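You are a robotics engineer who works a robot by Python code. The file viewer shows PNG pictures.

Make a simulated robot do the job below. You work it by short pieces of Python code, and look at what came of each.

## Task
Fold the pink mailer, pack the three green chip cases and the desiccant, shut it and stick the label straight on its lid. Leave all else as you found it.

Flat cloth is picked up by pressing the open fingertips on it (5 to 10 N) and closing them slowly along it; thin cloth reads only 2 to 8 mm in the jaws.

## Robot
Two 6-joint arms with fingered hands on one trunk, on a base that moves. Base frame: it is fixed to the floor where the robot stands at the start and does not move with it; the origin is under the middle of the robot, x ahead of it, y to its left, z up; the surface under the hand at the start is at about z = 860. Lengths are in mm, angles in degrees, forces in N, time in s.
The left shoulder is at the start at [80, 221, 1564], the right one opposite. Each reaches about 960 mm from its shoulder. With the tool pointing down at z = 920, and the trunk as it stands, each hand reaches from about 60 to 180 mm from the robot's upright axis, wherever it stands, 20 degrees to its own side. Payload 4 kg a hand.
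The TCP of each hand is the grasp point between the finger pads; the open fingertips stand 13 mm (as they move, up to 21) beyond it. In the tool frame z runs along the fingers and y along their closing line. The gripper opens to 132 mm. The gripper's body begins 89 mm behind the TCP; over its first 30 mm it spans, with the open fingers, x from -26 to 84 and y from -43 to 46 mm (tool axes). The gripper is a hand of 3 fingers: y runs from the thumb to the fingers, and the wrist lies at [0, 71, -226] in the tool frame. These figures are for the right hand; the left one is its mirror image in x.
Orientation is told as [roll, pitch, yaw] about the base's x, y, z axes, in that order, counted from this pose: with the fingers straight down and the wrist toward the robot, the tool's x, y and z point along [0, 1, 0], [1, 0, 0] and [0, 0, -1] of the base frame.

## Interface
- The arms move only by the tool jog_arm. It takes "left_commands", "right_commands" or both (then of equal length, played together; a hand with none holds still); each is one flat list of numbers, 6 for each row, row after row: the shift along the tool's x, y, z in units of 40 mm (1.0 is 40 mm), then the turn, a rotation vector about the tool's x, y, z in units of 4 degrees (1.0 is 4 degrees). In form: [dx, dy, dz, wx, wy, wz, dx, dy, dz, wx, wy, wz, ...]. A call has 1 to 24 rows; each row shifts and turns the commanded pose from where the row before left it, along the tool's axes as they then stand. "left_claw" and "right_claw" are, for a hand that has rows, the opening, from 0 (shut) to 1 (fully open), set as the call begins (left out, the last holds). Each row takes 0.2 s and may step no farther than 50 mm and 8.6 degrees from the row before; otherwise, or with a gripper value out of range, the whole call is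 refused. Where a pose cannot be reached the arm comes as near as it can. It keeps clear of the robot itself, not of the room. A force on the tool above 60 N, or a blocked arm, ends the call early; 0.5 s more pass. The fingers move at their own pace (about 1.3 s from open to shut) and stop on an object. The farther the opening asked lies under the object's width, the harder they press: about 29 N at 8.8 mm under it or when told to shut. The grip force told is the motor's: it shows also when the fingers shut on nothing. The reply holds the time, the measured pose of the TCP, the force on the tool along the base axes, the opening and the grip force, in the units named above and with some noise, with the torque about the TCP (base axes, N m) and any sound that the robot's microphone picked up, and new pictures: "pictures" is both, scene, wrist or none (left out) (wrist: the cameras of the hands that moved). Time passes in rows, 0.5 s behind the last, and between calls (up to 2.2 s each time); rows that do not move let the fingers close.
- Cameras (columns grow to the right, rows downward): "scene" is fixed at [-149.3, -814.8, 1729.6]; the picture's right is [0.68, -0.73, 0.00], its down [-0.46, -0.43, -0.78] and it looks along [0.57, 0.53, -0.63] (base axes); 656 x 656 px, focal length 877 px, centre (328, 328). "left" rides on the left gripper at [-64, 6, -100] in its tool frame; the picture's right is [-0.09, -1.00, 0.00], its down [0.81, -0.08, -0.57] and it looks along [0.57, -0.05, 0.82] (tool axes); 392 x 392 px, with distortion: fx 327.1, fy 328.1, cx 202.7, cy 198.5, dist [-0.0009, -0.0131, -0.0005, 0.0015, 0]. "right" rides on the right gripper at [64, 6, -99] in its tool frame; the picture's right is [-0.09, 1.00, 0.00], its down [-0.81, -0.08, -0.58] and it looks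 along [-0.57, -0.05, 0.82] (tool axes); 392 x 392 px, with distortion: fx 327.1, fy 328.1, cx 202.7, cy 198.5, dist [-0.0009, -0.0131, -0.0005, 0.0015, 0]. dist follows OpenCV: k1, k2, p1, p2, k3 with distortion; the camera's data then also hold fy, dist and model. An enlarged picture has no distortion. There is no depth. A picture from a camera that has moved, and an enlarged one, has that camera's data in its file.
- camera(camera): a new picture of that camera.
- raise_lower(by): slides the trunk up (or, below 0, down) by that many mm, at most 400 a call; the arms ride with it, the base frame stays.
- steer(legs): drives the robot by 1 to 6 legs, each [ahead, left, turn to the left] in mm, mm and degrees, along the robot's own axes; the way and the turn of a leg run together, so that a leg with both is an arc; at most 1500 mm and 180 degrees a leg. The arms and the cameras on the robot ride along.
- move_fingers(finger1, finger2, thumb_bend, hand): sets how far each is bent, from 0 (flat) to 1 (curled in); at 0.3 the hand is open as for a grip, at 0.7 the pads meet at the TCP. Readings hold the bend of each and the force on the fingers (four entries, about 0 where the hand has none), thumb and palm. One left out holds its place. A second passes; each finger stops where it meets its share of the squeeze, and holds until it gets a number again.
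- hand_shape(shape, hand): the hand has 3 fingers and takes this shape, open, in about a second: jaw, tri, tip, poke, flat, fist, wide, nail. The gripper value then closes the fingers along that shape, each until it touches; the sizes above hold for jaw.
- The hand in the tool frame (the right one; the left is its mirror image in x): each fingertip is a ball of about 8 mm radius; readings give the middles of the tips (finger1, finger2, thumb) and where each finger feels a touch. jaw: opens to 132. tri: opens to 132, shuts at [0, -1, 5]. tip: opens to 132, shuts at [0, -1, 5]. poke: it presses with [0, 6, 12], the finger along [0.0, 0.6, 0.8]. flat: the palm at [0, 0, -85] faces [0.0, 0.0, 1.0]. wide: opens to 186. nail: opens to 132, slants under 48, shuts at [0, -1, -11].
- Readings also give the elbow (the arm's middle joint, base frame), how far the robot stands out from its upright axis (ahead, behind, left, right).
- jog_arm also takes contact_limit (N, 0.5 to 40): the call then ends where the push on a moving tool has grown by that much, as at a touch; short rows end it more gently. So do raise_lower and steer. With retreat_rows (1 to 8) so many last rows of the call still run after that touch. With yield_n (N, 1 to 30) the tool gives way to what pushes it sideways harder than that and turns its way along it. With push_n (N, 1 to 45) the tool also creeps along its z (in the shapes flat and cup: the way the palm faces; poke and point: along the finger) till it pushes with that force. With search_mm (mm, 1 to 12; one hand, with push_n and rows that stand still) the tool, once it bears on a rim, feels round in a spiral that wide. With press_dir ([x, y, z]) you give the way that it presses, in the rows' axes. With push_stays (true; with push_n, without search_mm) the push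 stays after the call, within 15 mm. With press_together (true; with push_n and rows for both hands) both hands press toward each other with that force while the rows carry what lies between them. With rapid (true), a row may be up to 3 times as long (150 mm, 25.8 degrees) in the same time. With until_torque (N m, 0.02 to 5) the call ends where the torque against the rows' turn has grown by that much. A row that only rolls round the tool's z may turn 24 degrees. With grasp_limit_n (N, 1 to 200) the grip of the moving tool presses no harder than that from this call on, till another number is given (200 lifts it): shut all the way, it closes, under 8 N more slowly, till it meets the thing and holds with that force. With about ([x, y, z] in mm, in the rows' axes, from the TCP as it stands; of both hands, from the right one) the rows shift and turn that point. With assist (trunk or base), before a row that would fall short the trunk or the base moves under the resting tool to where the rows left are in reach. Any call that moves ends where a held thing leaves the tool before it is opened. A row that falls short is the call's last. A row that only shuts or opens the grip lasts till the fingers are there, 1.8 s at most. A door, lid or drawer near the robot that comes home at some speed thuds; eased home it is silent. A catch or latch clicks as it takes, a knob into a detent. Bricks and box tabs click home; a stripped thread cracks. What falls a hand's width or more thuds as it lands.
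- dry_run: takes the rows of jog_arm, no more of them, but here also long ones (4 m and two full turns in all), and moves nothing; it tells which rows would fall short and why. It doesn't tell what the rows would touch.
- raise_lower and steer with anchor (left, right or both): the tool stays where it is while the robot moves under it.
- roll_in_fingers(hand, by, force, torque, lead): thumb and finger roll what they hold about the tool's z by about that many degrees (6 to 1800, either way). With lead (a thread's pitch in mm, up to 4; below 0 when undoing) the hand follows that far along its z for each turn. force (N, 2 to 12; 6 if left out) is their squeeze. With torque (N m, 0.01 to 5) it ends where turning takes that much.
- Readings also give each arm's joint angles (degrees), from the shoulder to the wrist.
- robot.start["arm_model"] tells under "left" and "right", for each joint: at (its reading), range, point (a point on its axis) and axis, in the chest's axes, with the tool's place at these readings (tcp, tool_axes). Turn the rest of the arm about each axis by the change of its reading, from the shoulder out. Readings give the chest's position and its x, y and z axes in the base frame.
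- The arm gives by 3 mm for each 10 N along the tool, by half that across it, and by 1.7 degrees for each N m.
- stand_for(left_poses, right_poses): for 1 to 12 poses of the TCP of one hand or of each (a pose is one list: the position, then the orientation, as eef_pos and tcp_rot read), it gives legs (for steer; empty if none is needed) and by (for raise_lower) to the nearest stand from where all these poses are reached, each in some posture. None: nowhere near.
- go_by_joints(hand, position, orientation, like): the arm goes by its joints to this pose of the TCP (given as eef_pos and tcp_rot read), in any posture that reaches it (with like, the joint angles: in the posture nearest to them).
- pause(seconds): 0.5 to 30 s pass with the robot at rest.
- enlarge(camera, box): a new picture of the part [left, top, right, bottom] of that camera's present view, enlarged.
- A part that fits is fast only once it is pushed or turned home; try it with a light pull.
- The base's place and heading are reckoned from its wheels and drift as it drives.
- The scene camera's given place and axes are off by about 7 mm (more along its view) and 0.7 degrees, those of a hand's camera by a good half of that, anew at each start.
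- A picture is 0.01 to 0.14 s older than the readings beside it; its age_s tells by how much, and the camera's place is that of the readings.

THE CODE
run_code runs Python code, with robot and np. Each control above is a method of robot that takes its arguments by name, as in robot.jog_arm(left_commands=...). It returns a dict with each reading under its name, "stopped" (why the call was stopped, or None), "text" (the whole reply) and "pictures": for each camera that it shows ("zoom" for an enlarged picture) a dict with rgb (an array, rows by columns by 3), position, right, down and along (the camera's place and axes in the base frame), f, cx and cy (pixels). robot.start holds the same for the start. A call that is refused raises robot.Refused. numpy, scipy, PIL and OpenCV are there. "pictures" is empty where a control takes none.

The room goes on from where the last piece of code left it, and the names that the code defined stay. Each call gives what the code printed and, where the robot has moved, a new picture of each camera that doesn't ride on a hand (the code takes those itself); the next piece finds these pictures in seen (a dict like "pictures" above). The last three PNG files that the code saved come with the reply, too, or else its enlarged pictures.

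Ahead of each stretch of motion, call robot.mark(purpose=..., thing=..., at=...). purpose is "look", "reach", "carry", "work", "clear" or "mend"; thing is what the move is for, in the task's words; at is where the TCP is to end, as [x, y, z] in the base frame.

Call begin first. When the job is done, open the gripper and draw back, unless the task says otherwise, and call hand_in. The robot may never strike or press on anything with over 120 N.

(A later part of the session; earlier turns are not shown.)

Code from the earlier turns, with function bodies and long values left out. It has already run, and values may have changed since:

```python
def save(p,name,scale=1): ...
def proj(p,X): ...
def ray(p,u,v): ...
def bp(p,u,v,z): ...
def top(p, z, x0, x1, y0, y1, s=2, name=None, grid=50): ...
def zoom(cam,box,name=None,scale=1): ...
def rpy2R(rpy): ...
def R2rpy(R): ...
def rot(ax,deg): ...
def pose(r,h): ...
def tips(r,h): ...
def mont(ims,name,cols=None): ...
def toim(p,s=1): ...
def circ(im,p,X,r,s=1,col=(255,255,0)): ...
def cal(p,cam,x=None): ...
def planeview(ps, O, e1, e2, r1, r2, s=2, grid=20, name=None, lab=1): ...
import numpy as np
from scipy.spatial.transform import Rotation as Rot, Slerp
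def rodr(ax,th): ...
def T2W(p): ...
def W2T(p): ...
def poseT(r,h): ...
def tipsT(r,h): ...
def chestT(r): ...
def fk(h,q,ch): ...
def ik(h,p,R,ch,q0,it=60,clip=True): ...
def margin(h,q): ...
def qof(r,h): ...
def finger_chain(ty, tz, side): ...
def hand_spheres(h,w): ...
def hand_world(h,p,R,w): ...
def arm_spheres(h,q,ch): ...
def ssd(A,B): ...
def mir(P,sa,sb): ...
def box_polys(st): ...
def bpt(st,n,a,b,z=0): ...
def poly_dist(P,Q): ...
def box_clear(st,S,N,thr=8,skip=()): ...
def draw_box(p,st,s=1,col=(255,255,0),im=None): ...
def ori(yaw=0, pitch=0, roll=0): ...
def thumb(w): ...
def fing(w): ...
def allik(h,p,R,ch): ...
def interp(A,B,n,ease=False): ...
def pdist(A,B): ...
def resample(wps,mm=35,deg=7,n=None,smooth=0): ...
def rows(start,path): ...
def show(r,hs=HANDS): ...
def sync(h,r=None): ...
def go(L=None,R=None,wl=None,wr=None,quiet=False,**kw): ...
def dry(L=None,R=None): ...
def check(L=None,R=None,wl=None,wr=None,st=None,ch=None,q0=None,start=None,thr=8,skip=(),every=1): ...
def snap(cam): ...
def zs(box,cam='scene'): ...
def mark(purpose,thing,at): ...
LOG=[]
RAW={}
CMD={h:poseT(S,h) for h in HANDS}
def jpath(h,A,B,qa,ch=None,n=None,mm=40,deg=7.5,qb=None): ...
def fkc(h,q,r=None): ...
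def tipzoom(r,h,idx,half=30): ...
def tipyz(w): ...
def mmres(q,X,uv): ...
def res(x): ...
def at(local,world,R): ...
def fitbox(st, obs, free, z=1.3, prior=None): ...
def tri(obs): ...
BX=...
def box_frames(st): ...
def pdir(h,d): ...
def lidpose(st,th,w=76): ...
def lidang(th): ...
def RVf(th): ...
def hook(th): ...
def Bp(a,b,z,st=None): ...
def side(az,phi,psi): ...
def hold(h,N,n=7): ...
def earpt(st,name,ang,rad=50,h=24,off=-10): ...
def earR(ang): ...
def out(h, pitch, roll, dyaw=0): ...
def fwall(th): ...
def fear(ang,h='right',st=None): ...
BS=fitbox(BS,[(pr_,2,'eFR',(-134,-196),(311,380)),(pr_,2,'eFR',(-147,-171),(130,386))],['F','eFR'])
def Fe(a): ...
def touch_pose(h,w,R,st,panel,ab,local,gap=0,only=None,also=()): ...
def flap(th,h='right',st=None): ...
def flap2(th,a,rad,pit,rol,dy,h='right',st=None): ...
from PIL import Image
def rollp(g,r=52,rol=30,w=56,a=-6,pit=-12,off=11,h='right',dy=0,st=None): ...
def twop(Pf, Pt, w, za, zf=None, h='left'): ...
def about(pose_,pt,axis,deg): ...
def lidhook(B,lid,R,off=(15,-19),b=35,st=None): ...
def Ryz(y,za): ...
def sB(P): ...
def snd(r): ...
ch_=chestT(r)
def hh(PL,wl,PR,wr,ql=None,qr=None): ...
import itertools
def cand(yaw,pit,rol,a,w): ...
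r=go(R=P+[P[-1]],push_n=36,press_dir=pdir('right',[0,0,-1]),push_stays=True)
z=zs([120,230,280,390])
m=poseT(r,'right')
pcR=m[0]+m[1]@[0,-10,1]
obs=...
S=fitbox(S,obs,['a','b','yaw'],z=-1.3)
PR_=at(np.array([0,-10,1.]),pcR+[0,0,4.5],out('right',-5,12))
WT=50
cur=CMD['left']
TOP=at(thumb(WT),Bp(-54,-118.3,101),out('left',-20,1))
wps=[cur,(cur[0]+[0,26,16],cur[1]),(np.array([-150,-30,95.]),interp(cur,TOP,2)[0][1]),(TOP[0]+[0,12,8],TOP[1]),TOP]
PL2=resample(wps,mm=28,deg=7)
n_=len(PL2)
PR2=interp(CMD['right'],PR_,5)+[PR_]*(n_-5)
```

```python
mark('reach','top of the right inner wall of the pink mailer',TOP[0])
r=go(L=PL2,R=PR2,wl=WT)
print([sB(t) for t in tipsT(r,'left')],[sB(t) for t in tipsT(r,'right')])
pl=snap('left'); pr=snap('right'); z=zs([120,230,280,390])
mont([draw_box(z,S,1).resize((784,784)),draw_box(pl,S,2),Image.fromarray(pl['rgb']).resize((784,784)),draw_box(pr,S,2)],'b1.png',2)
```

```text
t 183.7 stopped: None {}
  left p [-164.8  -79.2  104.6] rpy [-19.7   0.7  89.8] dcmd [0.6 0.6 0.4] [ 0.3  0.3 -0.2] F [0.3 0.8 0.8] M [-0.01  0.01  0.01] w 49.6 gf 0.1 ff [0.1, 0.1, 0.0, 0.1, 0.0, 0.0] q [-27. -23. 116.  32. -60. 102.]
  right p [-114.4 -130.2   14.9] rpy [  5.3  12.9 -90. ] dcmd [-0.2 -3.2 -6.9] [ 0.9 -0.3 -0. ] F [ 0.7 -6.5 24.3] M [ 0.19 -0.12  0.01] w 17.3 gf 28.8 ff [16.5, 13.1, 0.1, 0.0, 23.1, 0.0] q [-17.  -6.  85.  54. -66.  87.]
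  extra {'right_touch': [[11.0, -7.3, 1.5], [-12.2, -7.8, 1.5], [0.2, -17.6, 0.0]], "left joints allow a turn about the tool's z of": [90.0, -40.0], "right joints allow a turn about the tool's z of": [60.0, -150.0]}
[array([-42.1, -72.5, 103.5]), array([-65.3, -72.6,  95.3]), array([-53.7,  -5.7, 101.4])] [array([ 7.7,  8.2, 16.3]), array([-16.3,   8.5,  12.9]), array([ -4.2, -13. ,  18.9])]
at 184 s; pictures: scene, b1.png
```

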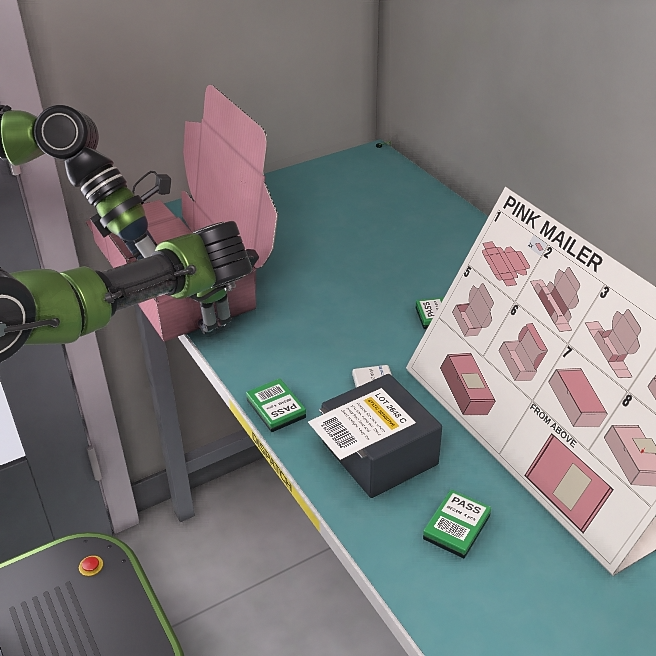

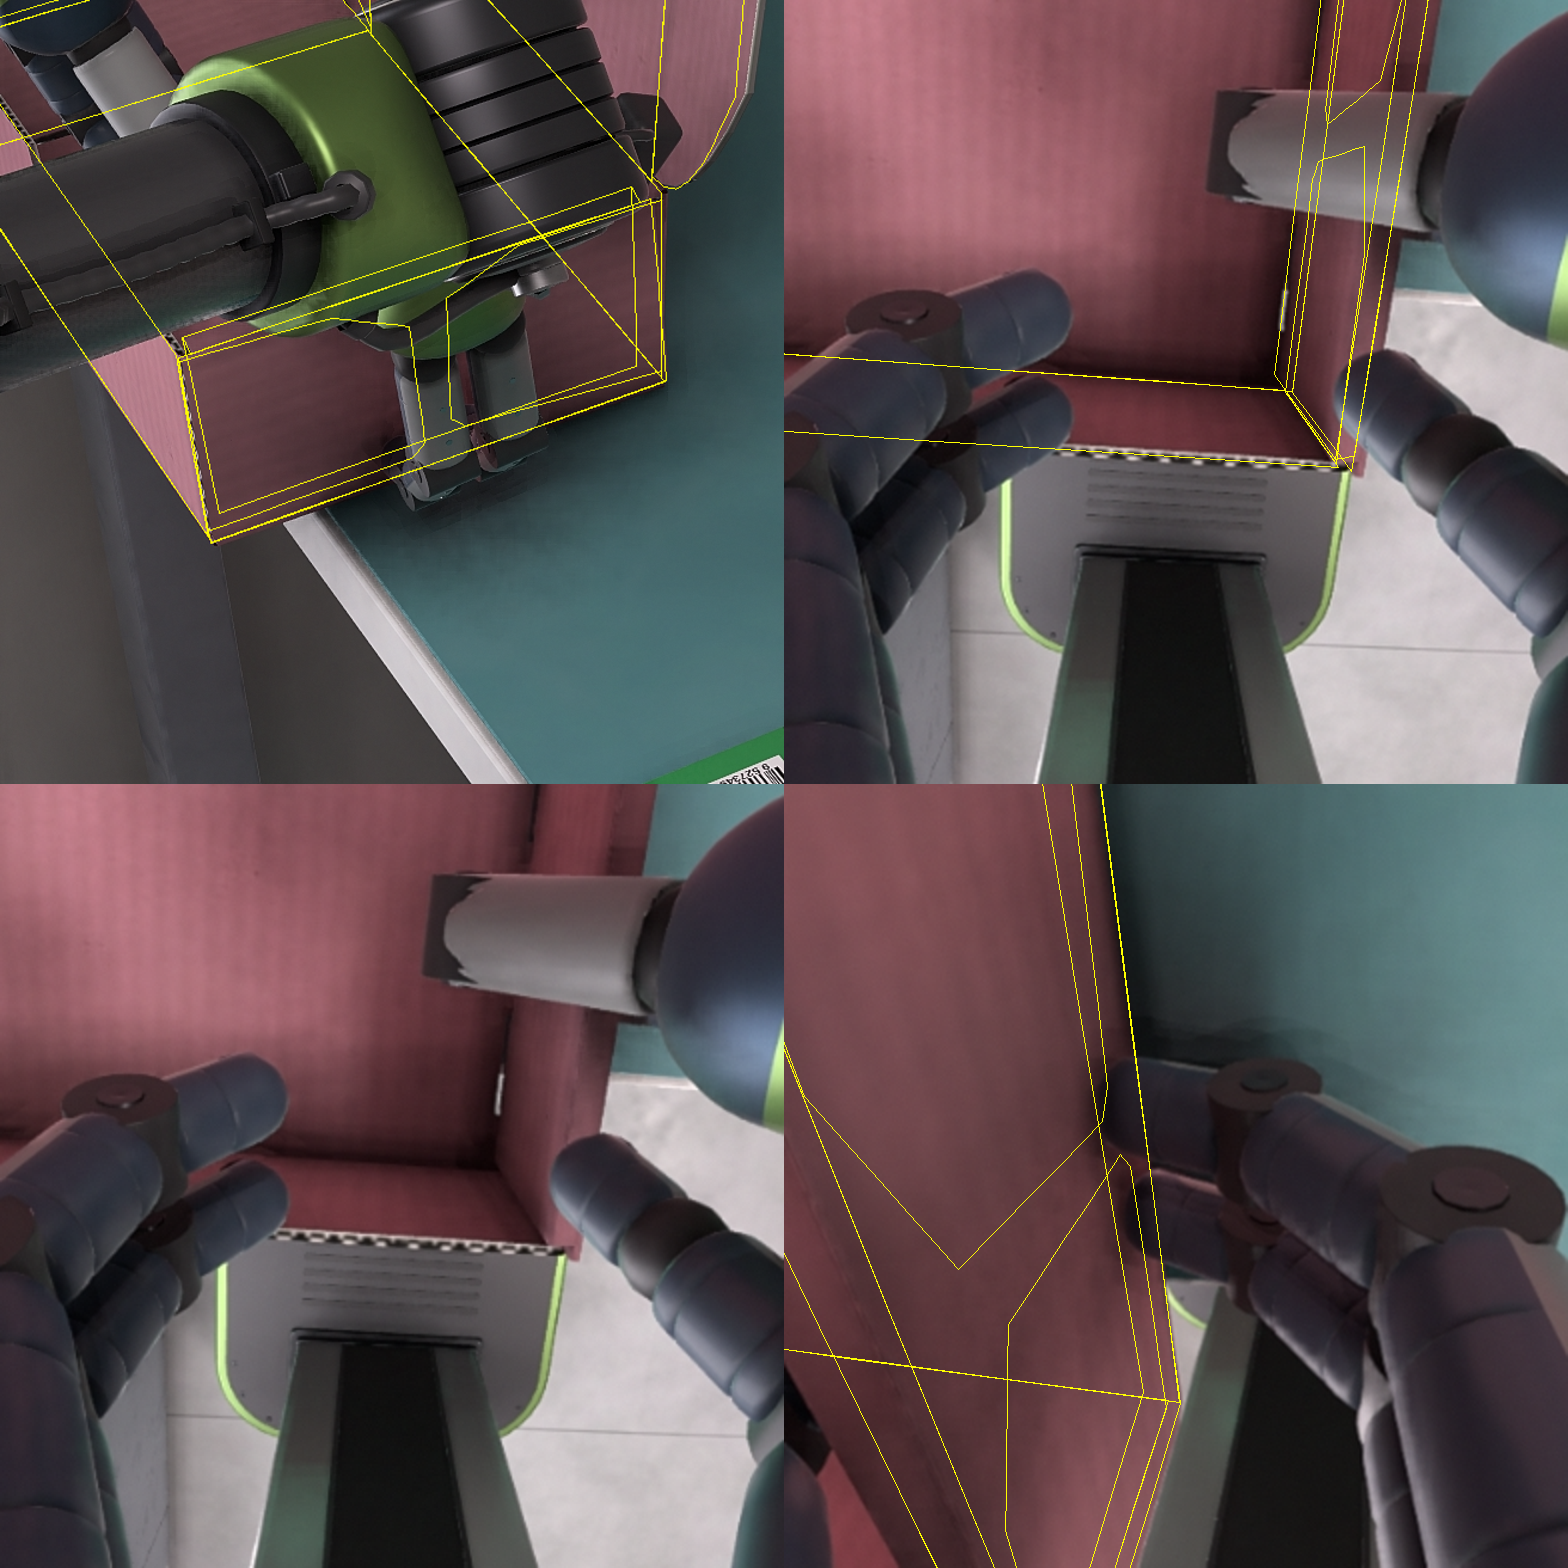

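```python
th_=tipsT(r,'left')[2]
print('thumb px',proj(pl,T2W(th_))*2)
z1=zs([250,130,350,245],'left'); Image.fromarray(z1['rgb']).resize((784,784),Image.BICUBIC).save('b1.png')
for u,v in ((578,316),(612,60),(607,316),(648,60)):
    for zz in (79.5,76):
        X=bp(pl,u/2,v/2,860+zz); print(u,v,zz,sB(W2T(X)))
```

```text
thumb px [598.77 391.82]
578 316 79.5 [-42.2  -4.9  79.5]
578 316 76 [-42.6  -3.8  76. ]
612 60 79.5 [ 9.2 -6.1 79.5]
612 60 76 [10. -5. 76.]
607 316 79.5 [-41.7   1.6  79.5]
607 316 76 [-42.1   2.9  76. ]
648 60 79.5 [ 9.9  1.2 79.5]
648 60 76 [10.7  2.5 76. ]
at 184 s; pictures: b1.png
```

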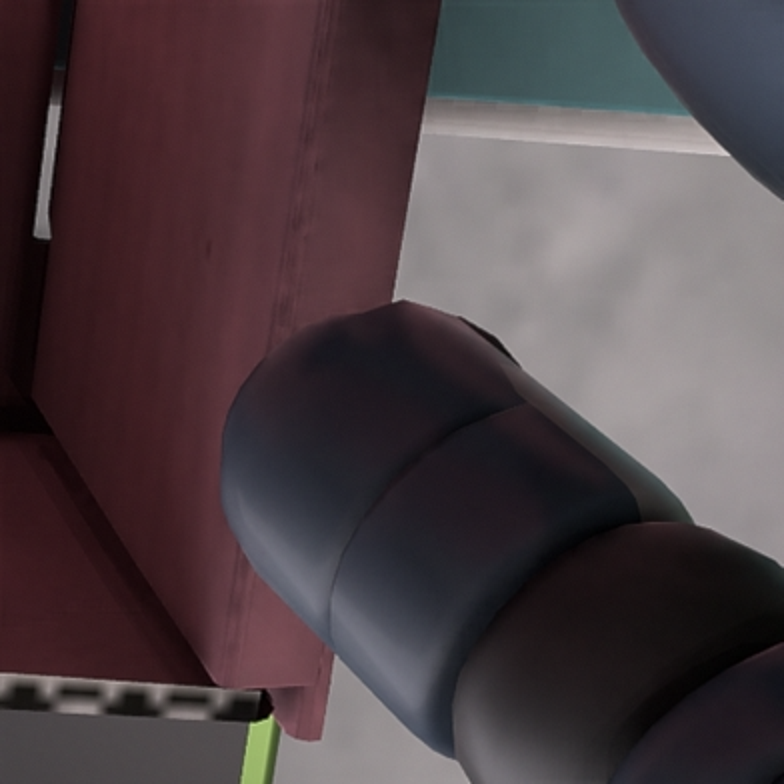

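```python
sync('left'); c_=CMD['left']
P=[(c_[0]+[0,-1,-6],c_[1]),(c_[0]+[0,-1.2,-12],c_[1])]
mark('work','top of the right inner wall of the pink mailer',P[-1][0]+[0,0,-5])
r=go(L=P+[P[-1]]*7,push_n=40,press_dir=pdir('left',[0,0,-1]))
print([sB(t) for t in tipsT(r,'left')],[sB(t) for t in tipsT(r,'right')])
print([ (k,r[k]) for k in r.keys() if not (k.startswith('left') or k.startswith('right') or k in ('text','pictures'))][:4])
pl=snap('left'); z1=zs([240,0,360,120],'left'); z2=zs([240,120,360,240],'left'); z3=zs([230,258,270,298])
mont([Image.fromarray(x['rgb']).resize((656,656),Image.BICUBIC) for x in (pl,z1,z2,z3)],'b1.png',2)
```

```text
t 186.2 stopped: None {}
  left p [-164.2  -85.2   85. ] rpy [-20.7   4.   89.8] dcmd [ 0.6 -4.8 -7.6] [-3.3 -1.   0. ] F [ -0.7 -10.8  25.6] M [-1.02 -0.   -0.01] w 43.4 gf 0.0 ff [0.0, 0.0, 0.0, 0.1, 31.4, 0.1] q [-26. -23. 111.  38. -56.  96.]
  right p [-113.8 -129.    15.7] rpy [  5.4  12.8 -90. ] dcmd [ 0.4 -2.  -6.1] [ 0.8 -0.4 -0. ] F [ 1.3 -5.1 21.3] M [ 0.12 -0.05 -0.01] w 16.4 gf 28.9 ff [16.1, 13.3, 0.1, 0.1, 24.5, 0.0] q [-17.  -6.  84.  54. -66.  87.]
  extra {'left_mean force': [-2.88, 1.02, 32.96], 'left_touch': [None, None, [4.4, -33.4, 12.0]], 'right_mean force': [0.82, -8.21, 20.99], 'right_touch': [[11.0, -8.2, 2.6], [-12.4, -7.2, 1.8], [0.1, -18.2, -0.8]], "left joints allow a turn about the tool's z of": [110.0, -30.0]}
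[array([-41.3, -54.6,  85.6]), array([-65. , -54.6,  76.6]), array([-53.7,  -2.9,  85.5])] [array([ 8.3,  6.1, 17.5]), array([-15.7,   7.3,  13.7]), array([ -3.7, -14.2,  19.6])]
[('stopped', None), ('time', 186.2), ('trunk travel left (down, up)', [-811.0, 29.0]), ('robot x, y, heading', [100.6, 188.1, -16.4])]
at 186 s; pictures: scene, b1.png
```

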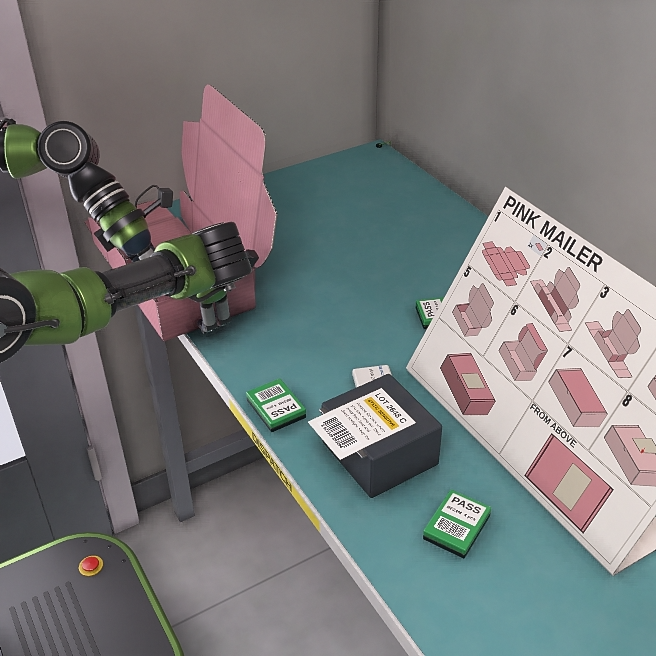

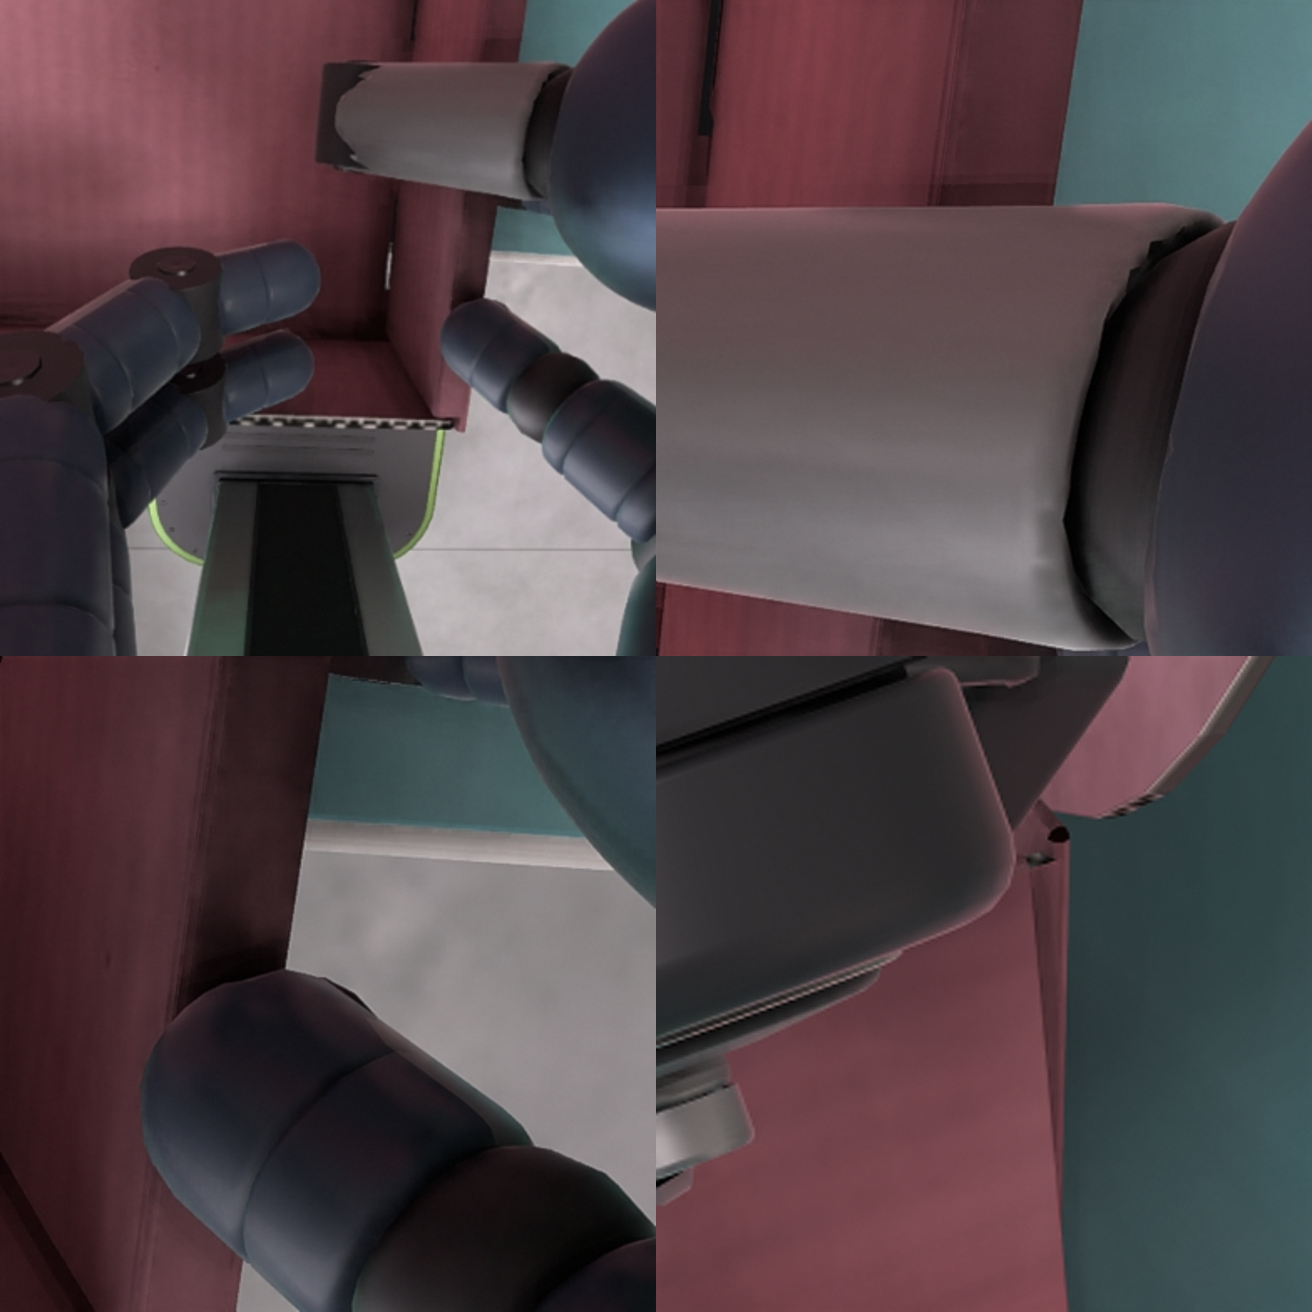

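```python
print(type(RAW),len(RAW),type(LOG),len(LOG))
for x in RAW[-25:]:
    t_=x['text'] if isinstance(x,dict) else str(x)
    ls=[l for l in t_.split('\n') if any(w in l.lower() for w in ('sound','click','heard','micro','thud'))]
    if ls: print(x.get('time'),ls)
print(r['text'])
z1=zs([245,235,295,270],'left'); z2=zs([218,115,258,185],'left')
mont([Image.fromarray(x['rgb']).resize((700,700),Image.BICUBIC) for x in (z1,z2)],'b1.png',2)
```

```text
<class 'dict'> 3 <class 'list'> 74
Traceback (most recent call last):
  File "code137", line 3, in <module>
    for x in RAW[-25:]:
             ~~~^^^^^^
KeyError: slice(-25, None, None)
at 186 s; pictures: none, as the robot has not moved
```

```python
print(type(LOG[-1]))
for x in LOG:
    t_=x['text'] if isinstance(x,dict) and 'text' in x else str(x)
    ls=[l for l in t_.split('\n') if any(w in l.lower() for w in ('sound','click','heard','micro','thud'))]
    if ls: print(t_[:14],ls)
print(r['text'])
z1=zs([245,235,295,270],'left'); z2=zs([218,115,258,185],'left')
mont([Image.fromarray(x['rgb']).resize((700,700),Image.BICUBIC) for x in (z1,z2)],'b1.png',2)
```

```text
<class 'dict'>
time: 186.2
left_eef_pos: [458.7, 120.7, 945.0]
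left_tcp_rot: [-20.7, 4.0, 73.8]
left_force: [-3.7, -10.2, 25.6]
left_mean force: [-2.88, 1.02, 32.96]
left_torque: [-0.98, 0.28, -0.01]
left_grip_width: 43.4
left_finger_force: 0.0
left_shape: jaw
left_bend: [0.63, 0.62, 0.53]
left_finger forces: [0.0, 0.0, 0.0, 0.1, 31.4, 0.1]
left_fingertips: [[-13.1, 20.8, 2.8], [12.2, 21.6, 2.8], [0.1, -30.7, 1.7]]
left_touch: [-, -, [4.4, -33.4, 12.0]]
left_joint angles: [-25.7, -23.1, 0.0, 111.3, 37.7, -55.6, 96.3]
left_elbow: [154.4, 453.2, 1198.3]
right_eef_pos: [495.0, 64.6, 875.7]
right_tcp_rot: [5.4, 12.8, -106.0]
right_force: [-0.2, -5.3, 21.3]
right_mean force: [0.82, -8.21, 20.99]
right_torque: [0.1, -0.08, -0.01]
right_grip_width: 16.4
right_finger_force: 28.9
right_shape: jaw
right_bend: [0.76, 0.75, 0.58]
right_finger forces: [16.1, 13.3, 0.1, 0.1, 24.5, 0.0]
right_fingertips: [[12.0, -3.9, 0.2], [-12.2, -2.1, 1.4], [0.1, -24.3, 1.5]]
right_touch: [[11.0, -8.2, 2.6], [-12.4, -7.2, 1.8], [0.1, -18.2, -0.8]]
right_joint angles: [-16.7, -5.6, 0.0, 84.2, 54.5, -66.2, 87.2]
right_elbow: [115.3, -44.9, 1183.8]
left joints allow a turn about the tool's z of: [110.0, -30.0]
trunk travel left (down, up): [-811.0, 29.0]
robot x, y, heading: [100.6, 188.1, -16.4]
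stands out: [491.0, 290.0, 337.0, 311.0]
chest position: [96.6, 188.8, 1558.6]
chest axes: [[0.9597, -0.2809, 0.0021], [0.2809, 0.9597, 0.0008], [-0.0022, -0.0002, 1.0]]
at 186 s; pictures: b1.png
```

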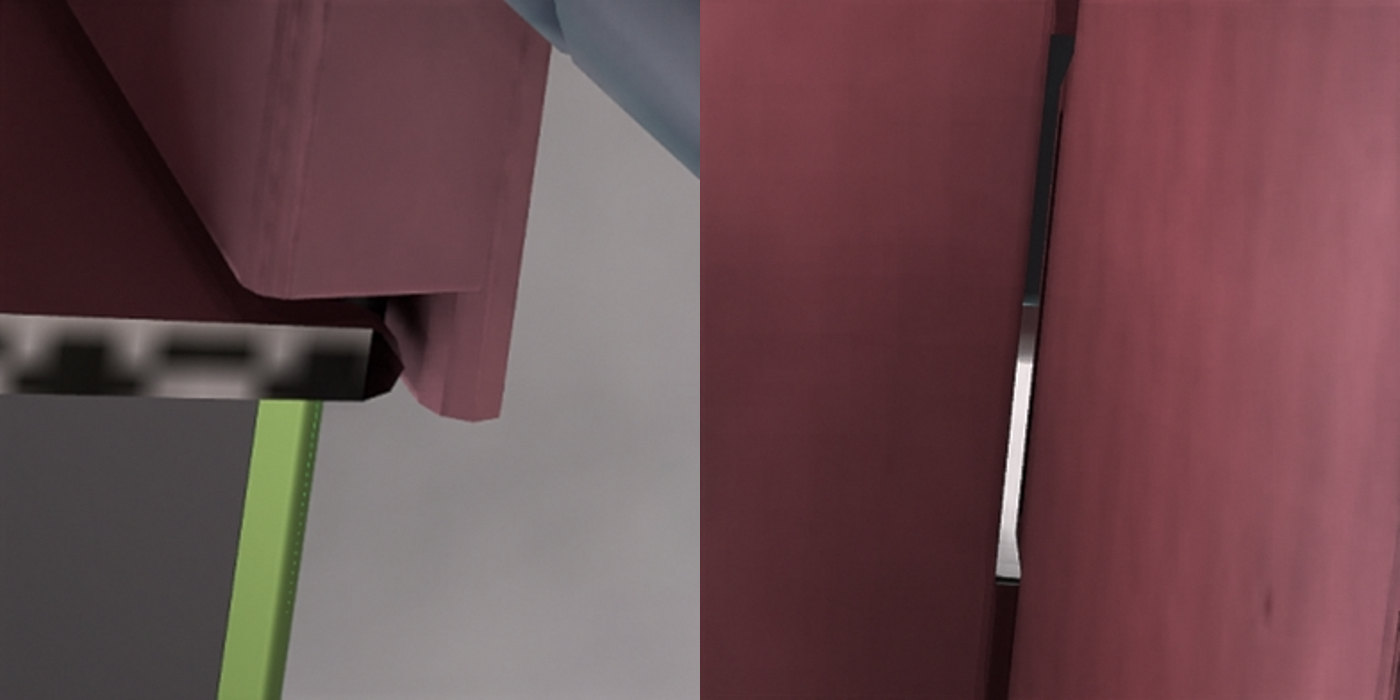

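```python
m=poseT(r,'right'); CMD['right']=(m[0]+[0,1,-7],CMD['right'][1])
P=[(m[0]+[0,0,-3],CMD['right'][1])]*4
r=go(R=P,wr=0,grasp_limit_n=7)
print([sB(t) for t in tipsT(r,'left')],[sB(t) for t in tipsT(r,'right')])
print([ (k,r[k]) for k in r.keys() if not (k.startswith('left') or k.startswith('right') or k in ('text','pictures'))][:4])
pl=snap('left'); z1=zs([245,235,295,270],'left'); z2=zs([218,115,258,185],'left')
mont([Image.fromarray(x['rgb']).resize((520,520),Image.BICUBIC) for x in (pl,z1,z2)],'b1.png',3)
```

```text
t 187.9 stopped: None {}
  left p [-165.4  -85.3   85.8] rpy [-20.7   4.   89.7] dcmd [-0.6 -4.9 -6.8] [-3.3 -1.  -0.1] F [-4.9 -3.6 33.5] M [-1.24  0.12 -0.14] w 49.2 gf 0.1 ff [0.0, 0.1, 0.0, 0.0, 34.7, 0.0] q [-26. -23. 112.  37. -56.  97.]
  right p [-117.5 -129.5   12.4] rpy [  5.   12.3 -90. ] dcmd [-3.7 -0.4 -0.3] [0.3 0.  0. ] F [ 2.4 -1.6  5.6] M [ 0.06 -0.02 -0.06] w 13.4 gf 7.0 ff [2.6, 3.7, 0.0, 0.1, 4.6, 0.1] q [-17.  -6.  84.  54. -66.  88.]
  extra {'left_mean force': [-4.41, -0.88, 32.82], 'left_touch': [None, None, [4.5, -34.0, 12.8]], 'right_mean force': [1.12, -3.91, 8.63], 'right_touch': [[10.4, -9.9, 4.0], [-13.2, -8.4, 5.6], [0.2, -19.7, 1.1]], "right joints allow a turn about the tool's z of": [60.0, -160.0]}
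[array([-42.8, -66.2,  83.1]), array([-65.3, -65.7,  74.5]), array([-53.9,  -1.8,  85.1])] [array([ 4.9,  5.8, 11.7]), array([-18.4,   6.2,   8.7]), array([ -7.3, -14.7,  15.3])]
[('stopped', None), ('time', 187.9), ('trunk travel left (down, up)', [-811.0, 29.0]), ('robot x, y, heading', [100.6, 188.1, -16.4])]
at 188 s; pictures: scene, b1.png
```

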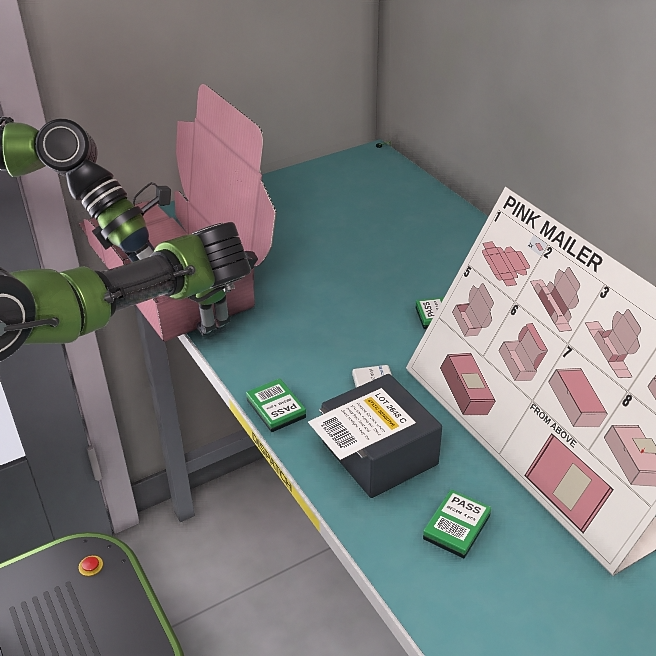

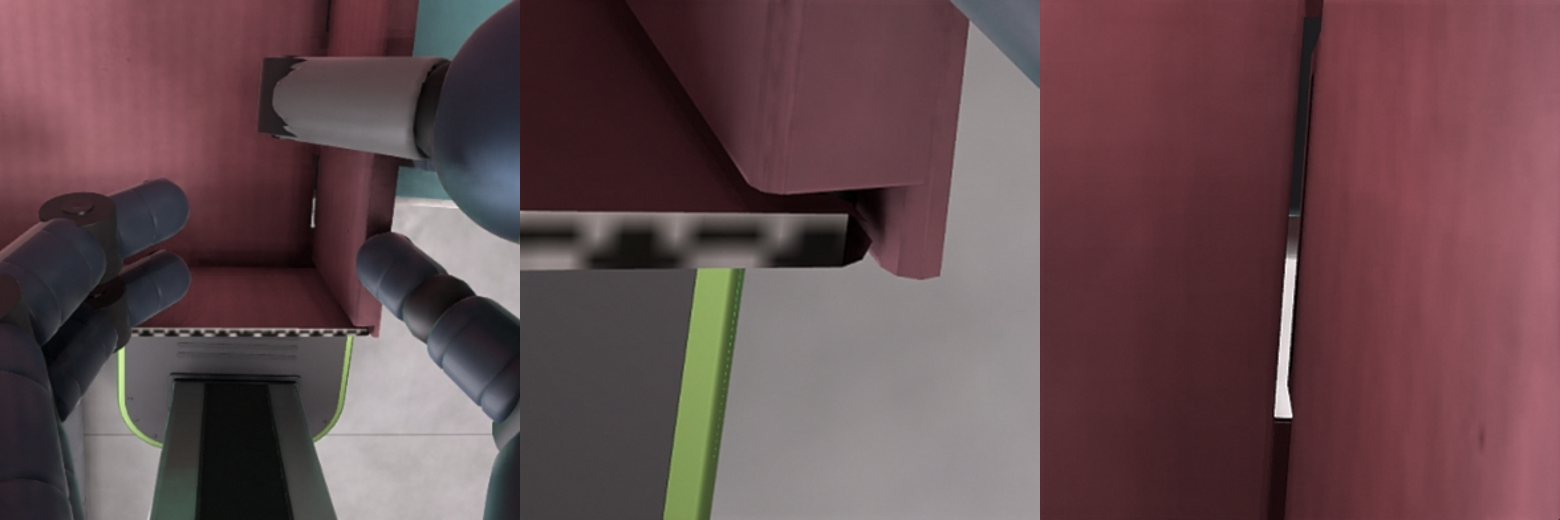

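```python
m=poseT(r,'right'); qr=qof(r,'right')
for yaw_,pitL,rolL,w,a_ in ((90,-25,22,50,-48),(72,-25,22,50,-48),(72,-30,22,40,-48),(60,-25,22,50,-48),(72,-25,22,70,-48),(72,-20,22,50,-50)):
    R_=Rot.from_euler('x',-rolL,degrees=True).as_matrix()@Rot.from_euler('y',pitL,degrees=True).as_matrix()@ori(yaw_,0,0)
    PL_=at(thumb(w),Bp(a_,-117,85),R_)
    ql=ik('left',*PL_,ch_,qof(r,'left'))[0]
    print(yaw_,pitL,rolL,w,a_,np.round(R_.T@[0,0,-1],2),hh(PL_,w,m,14,ql,qr),box_clear(S,*hand_world('left',*PL_,w),thr=10,skip=('sR','iR','oR','eFR')),np.round(ql))
```

```text
90 -25 22 50 -48 [0.39 0.37 0.84] (np.float64(9.7), np.str_('th'), np.str_('palm')) {'F': ('f2', -4.0)} [-11. -25. 104.  69. -57.  66.]
72 -25 22 50 -48 [0.49 0.24 0.84] (np.float64(13.8), np.str_('th'), np.str_('palm')) {} [ -9. -22. 104.  61. -70.  58.]
72 -30 22 40 -48 [0.56 0.21 0.8 ] (np.float64(15.2), np.str_('th'), np.str_('palm')) {} [-12. -24. 105.  63. -63.  55.]
60 -25 22 50 -48 [0.53 0.13 0.84] (np.float64(15.7), np.str_('thtip'), np.str_('th')) {} [-10. -19. 104.  56. -77.  53.]
72 -25 22 70 -48 [0.49 0.24 0.84] (np.float64(14.8), np.str_('th'), np.str_('palm')) {} [ -7. -21. 103.  62. -72.  57.]
72 -20 22 50 -50 [0.42 0.26 0.87] (np.float64(13.7), np.str_('th'), np.str_('palm')) {} [ -8. -19. 103.  61. -75.  62.]
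at 188 s; pictures: none, as the robot has not moved
```

```python
ml=poseT(r,'left'); Rc=CMD['left'][1]
CMD['left']=(ml[0]+[1,3.5,-11.5],Rc)
HV=at(thumb(WT),Bp(-50,-123.5+10,93),Rc)
P=[(ml[0]+[1,4,-2],Rc),(ml[0]+[1,5,8],Rc),HV]
r=go(L=P)
print([sB(t) for t in tipsT(r,'left')],[sB(t) for t in tipsT(r,'right')])
pl=snap('left'); th_=tipsT(r,'left')[2]; print('thumb px',proj(pl,T2W(th_)))
z1=zs([245,140,355,270],'left'); z2=zs([218,115,258,185],'left')
mont([Image.fromarray(x['rgb']).resize((784,784),Image.BICUBIC) for x in (z1,z2)],'b1.png',2)
print('thumb in zoom',proj(z1,T2W(th_))*2)
```

```text
t 190.1 stopped: None {}
  left p [-162.4  -72.5   91.3] rpy [-19.8   1.   90. ] dcmd [-1.2  2.6 -5.1] [-0.3 -0.1  0.2] F [-0.3  0.6 -0.1] M [ 0.02 -0.02  0.  ] w 50.3 gf 0.0 ff [0.1, 0.1, 0.0, 0.0, 0.1, 0.0] q [-25. -23. 113.  34. -59.  99.]
  right p [-116.4 -130.2   12.4] rpy [  4.6  12.3 -89.9] dcmd [-2.6 -1.2 -0.3] [0.3 0.4 0.2] F [-0.7 -1.3  7.9] M [0.08 0.05 0.03] w 12.6 gf 7.2 ff [1.7, 6.9, 0.0, 0.1, 5.4, 0.1] q [-17.  -6.  84.  54. -66.  88.]
  extra {'right_touch': [[10.9, -9.6, 3.4], [-15.7, -6.6, 9.1], [0.2, -20.1, 2.2]], "left joints allow a turn about the tool's z of": [90.0, -40.0]}
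[array([-40.2, -79.2,  90.1]), array([-62.8, -79.1,  81.8]), array([-51. , -12.3,  88.8])] [array([ 6. ,  6.4, 11.6]), array([-17.3,   6.9,   8.8]), array([ -6.5, -15.7,  14.3])]
thumb px [298.18 198.37]
thumb in zoom [380.44 351.5 ]
at 190 s; pictures: scene, b1.png
```

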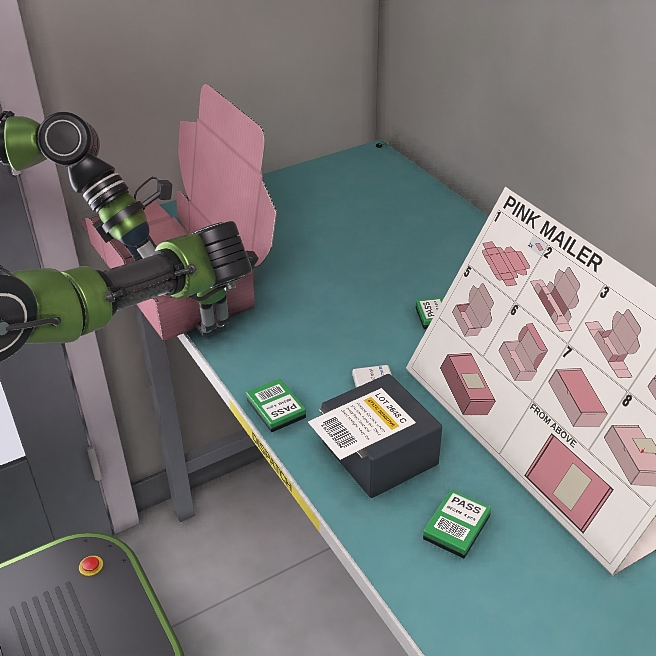

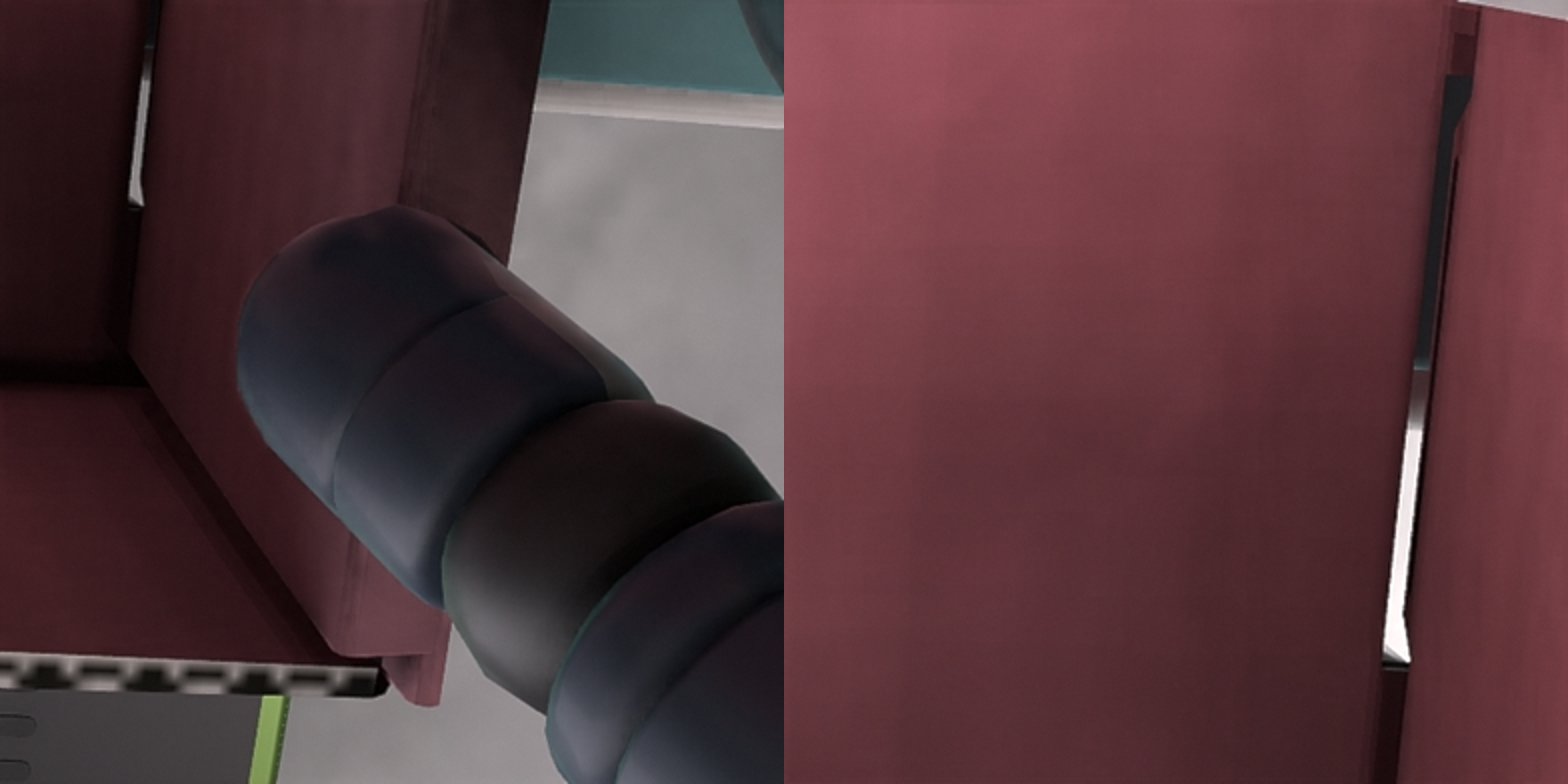

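```python
for nm,(u,v) in (('ridge',(420,100)),('ridge',(352,600)),('inner face top',(398,100)),('inner face top',(331,620)),('outer edge',(535,100)),('outer edge',(446,680))):
    print(nm,[sB(W2T(bp(z1,u/2,v/2,860+zz))) for zz in ((79.5,77) if 'outer' not in nm else (75.5,))])
```

```text
ridge [array([-36. ,  -9. ,  79.5]), array([-36.3,  -8.1,  77. ])]
ridge [array([-71.6,  -7.8,  79.5]), array([-72.5,  -6.8,  77. ])]
inner face top [array([-36.2, -10.5,  79.5]), array([-36.4,  -9.6,  77. ])]
inner face top [array([-73.2,  -9. ,  79.5]), array([-74.2,  -8.1,  77. ])]
outer edge [array([-35.8,   0.5,  75.5])]
outer edge [array([-79. ,   1.9,  75.5])]
at 190 s; pictures: none, as the robot has not moved
```

```python
sync('left'); c_=CMD['left']
P=[(c_[0]+[0,-0.7,-d],c_[1]) for d in (2.5,5,7.5,10,12.5,15,17.5,20,22.5)]
r=go(L=P,contact_limit=38)
print([sB(t) for t in tipsT(r,'left')],[sB(t) for t in tipsT(r,'right')])
print([ (k,r[k]) for k in r.keys() if not (k.startswith('left') or k.startswith('right') or k in ('text','pictures'))][:4])
pl=snap('left')
z1=zs([245,140,355,270],'left'); z2=zs([218,115,258,185],'left')
mont([Image.fromarray(x['rgb']).resize((784,784),Image.BICUBIC) for x in (z1,z2)],'b1.png',2)
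```

```text
t 192.6 stopped: None {}
  left p [-161.6  -73.3   69.5] rpy [-19.9   1.4  89.8] dcmd [ 0.9 -0.1  0.7] [-0.4 -0.1 -0.2] F [-1.5  3.7  2.8] M [-0.15  0.01 -0.05] w 50.4 gf 0.1 ff [0.0, 0.0, 0.0, 0.1, 4.9, 0.0] q [-26. -23. 110.  35. -56.  97.]
  right p [-114.8 -128.5   12.9] rpy [  4.6  12.6 -89.8] dcmd [-1.   0.5  0.2] [0.6 0.4 0.3] F [-1.5 -1.6 11.1] M [0.28 0.07 0.07] w 12.6 gf 7.8 ff [2.2, 7.5, 0.1, 0.0, 12.8, 0.1] q [-17.  -6.  84.  54. -66.  88.]
  extra {'left_touch': [None, None, [0.8, -47.4, -3.7]], 'right_touch': [[10.6, -9.4, 2.6], [-14.0, -6.1, 7.3], [-3.6, -25.0, 9.4]], "left joints allow a turn about the tool's z of": [110.0, -40.0]}
[array([-39.2, -78.4,  68.1]), array([-61.8, -78.2,  59.8]), array([-50.3, -11.5,  67.2])] [array([ 7.5,  5.5, 12.1]), array([-17.2,   6.6,   9.9]), array([ -4.2, -16.6,  15.6])]
[('stopped', None), ('time', 192.6), ('trunk travel left (down, up)', [-811.0, 29.0]), ('robot x, y, heading', [100.6, 188.1, -16.4])]
at 193 s; pictures: scene, b1.png
```

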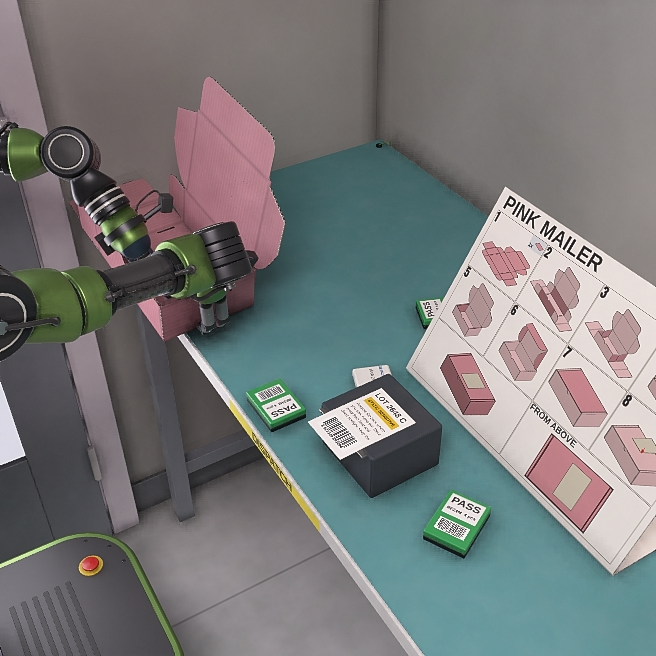

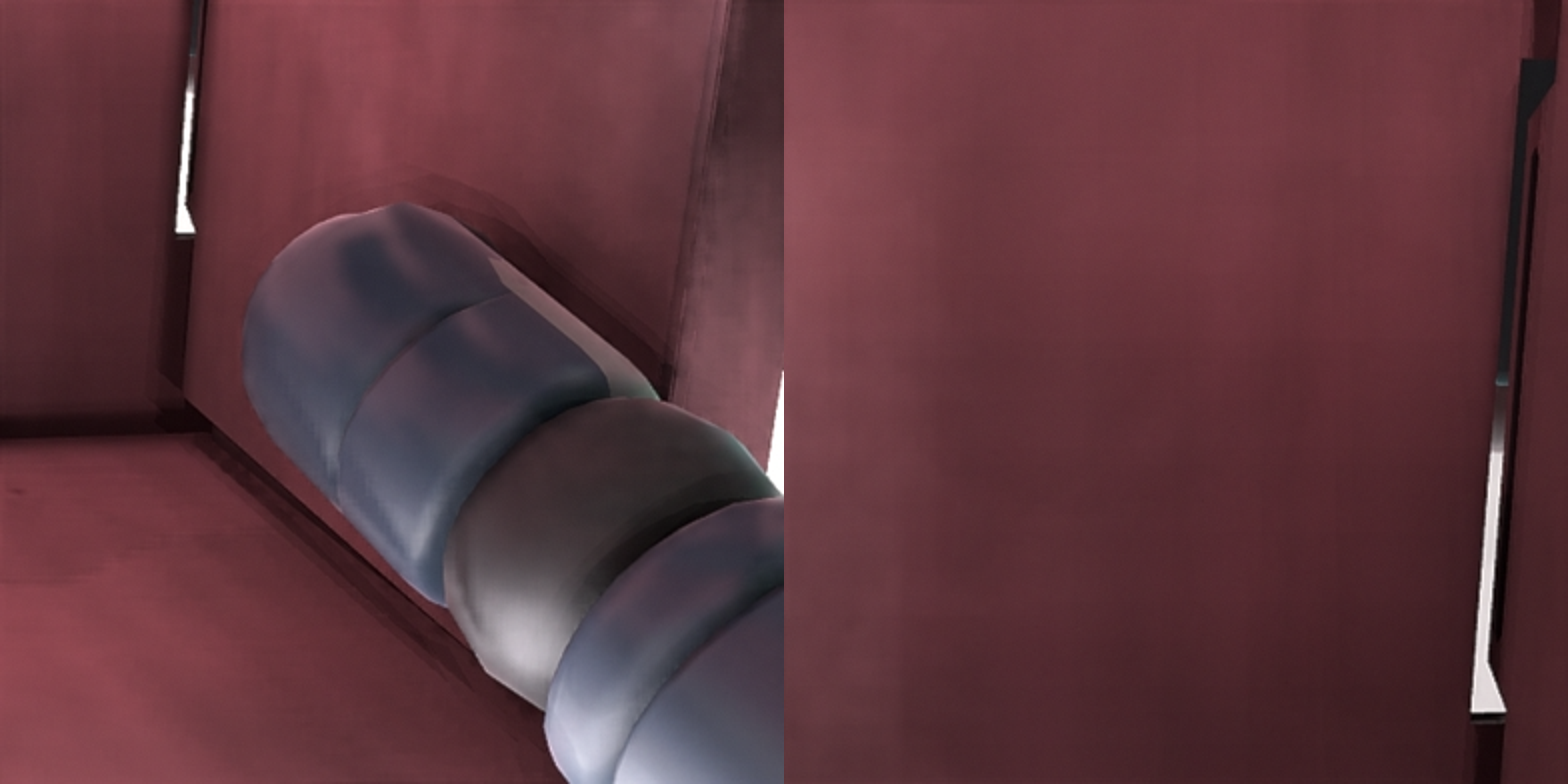

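```python
sync('left'); cur=CMD['left']; m=poseT(r,'right')
S['b']+=2.5; BX['b']=BS['b']=S['b']
PP,nm,zc=cand(75,-8,45,-39,8)
pre=(PP[0]+[0,9,4],PP[1])
wps=[cur,(cur[0]+[2,16,2],cur[1]),(np.array([-148,-45,62.]),interp(cur,PP,3)[1][1]),(pre[0]+[0,10,10],PP[1]),pre]
PL2=resample(wps,mm=22,deg=7.5)
CMD['right']=m
check(L=PL2,wl=8,wr=8,st=S,thr=10,skip=('iR','oR','eFR','eBR','sR'))
print([box_clear(S,*hand_world('left',*g,50),thr=8) for g in PL2[:3]])
```

```text
0 | l [-159  -57   71] q[-19 -23 109  40 -60  90] l{F: (f2, 4.3)} | r [-115 -128   13] q[-17  -5  83  54 -67  87] tab-4 r{base: (thtip, 0.7), wR: (cam, 8.6)} | L-R 26 th/palm
 1 | l [-156  -54   69] q[-12 -22 107  50 -66  79] l{F: (f2, 6.4)} r{base: (thtip, 0.7), wR: (cam, 8.6)} | L-R 28 th/th
 2 | l [-154  -51   67] q[ -5 -20 103  58 -73  71] l{F: (f2, 8.8)} r{base: (thtip, 0.7), wR: (cam, 8.6)} | L-R 28 th/th
 3 | l [-151  -48   64] q[  1 -18  99  64 -80  65] r{base: (thtip, 0.7), wR: (cam, 8.6)} | L-R 29 th/th
 4 | l [-148  -45   62] q[  6 -15  93  69 -88  60] r{base: (thtip, 0.7), wR: (cam, 8.6)} 
 5 | l [-147  -54   54] q[  7 -12  86  74 -92  56] r{base: (thtip, 0.7), wR: (cam, 8.6)} | L-R 24 th/th
 6 | l [-146  -64   44] q[  8  -8  76  78 -96  51] l{F: (palm, 9.5)} r{base: (thtip, 0.7), wR: (cam, 8.6)} | L-R 20 th/th
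 7 | l [-146  -77   32] q[  6  -6  71  80 -96  48] tab8 l{base: (f2, 5.7), F: (palm, 7.7)} r{base: (thtip, 0.7), wR: (cam, 8.6)} | L-R 17 thtip/th
[{'F': ('f2', 4.6), 'sR': ('th', 2.2), 'iR': ('th', 2.2)}, {'F': ('f2', 6.4), 'sR': ('th', 7.3), 'iR': ('th', 7.3)}, {}]
at 193 s; pictures: none, as the robot has not moved
```

```python
PL2=[(g[0]+[3 if i<3 else 0,0,0],g[1]) for i,g in enumerate(PL2)]
mark('mend','right inner wall of the pink mailer',pre[0])
r=go(L=PL2,wl=8)
print([sB(t) for t in tipsT(r,'left')],[sB(t) for t in tipsT(r,'right')])
pl=snap('left'); z=zs([120,230,280,390])
mont([draw_box(z,S,1).resize((784,784)),draw_box(pl,S,2)],'b1.png',2)
z1=zs([170,100,270,200],'left'); Image.fromarray(z1['rgb']).resize((784,784),Image.BICUBIC).save('b2.png')
```

```text
t 194.7 stopped: None {}
  left p [-146.   -78.    30.6] rpy [-21.4  40.7  70.4] dcmd [ 0.2 -1.2 -1. ] [0.5 0.  0.2] F [ 0.2 -0.1  1. ] M [-0.02  0.03 -0.01] w 9.1 gf 0.0 ff [0.0, 0.1, 0.0, 0.0, 0.0, 0.0] q [  6.  -7.  72.  80. -95.  48.]
  right p [-115.4 -129.1   11.1] rpy [  4.6  12.3 -89.9] dcmd [-0.6 -0.6 -1.8] [-0.3 -0.  -0.1] F [-0.4 -0.1  8.6] M [0.04 0.11 0.08] w 13.2 gf 6.4 ff [1.6, 10.1, 0.0, 0.1, 5.8, 0.0] q [-17.  -6.  84.  54. -66.  88.]
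  extra {'right_touch': [[11.0, -11.1, 3.0], [-14.9, -7.9, 7.5], [0.4, -20.0, 1.3]], "left joints allow a turn about the tool's z of": [230.0, -100.0]}
[array([-20.9, -42.6,  23.4]), array([-44.4, -44.4,  15.9]), array([-38.1, -26.5,  36.5])] [array([ 6.5,  7.8, 11.6]), array([-17.5,   9.1,   8. ]), array([ -5.2, -14.5,  13.7])]
at 195 s; pictures: scene, b1.png, b2.png
```

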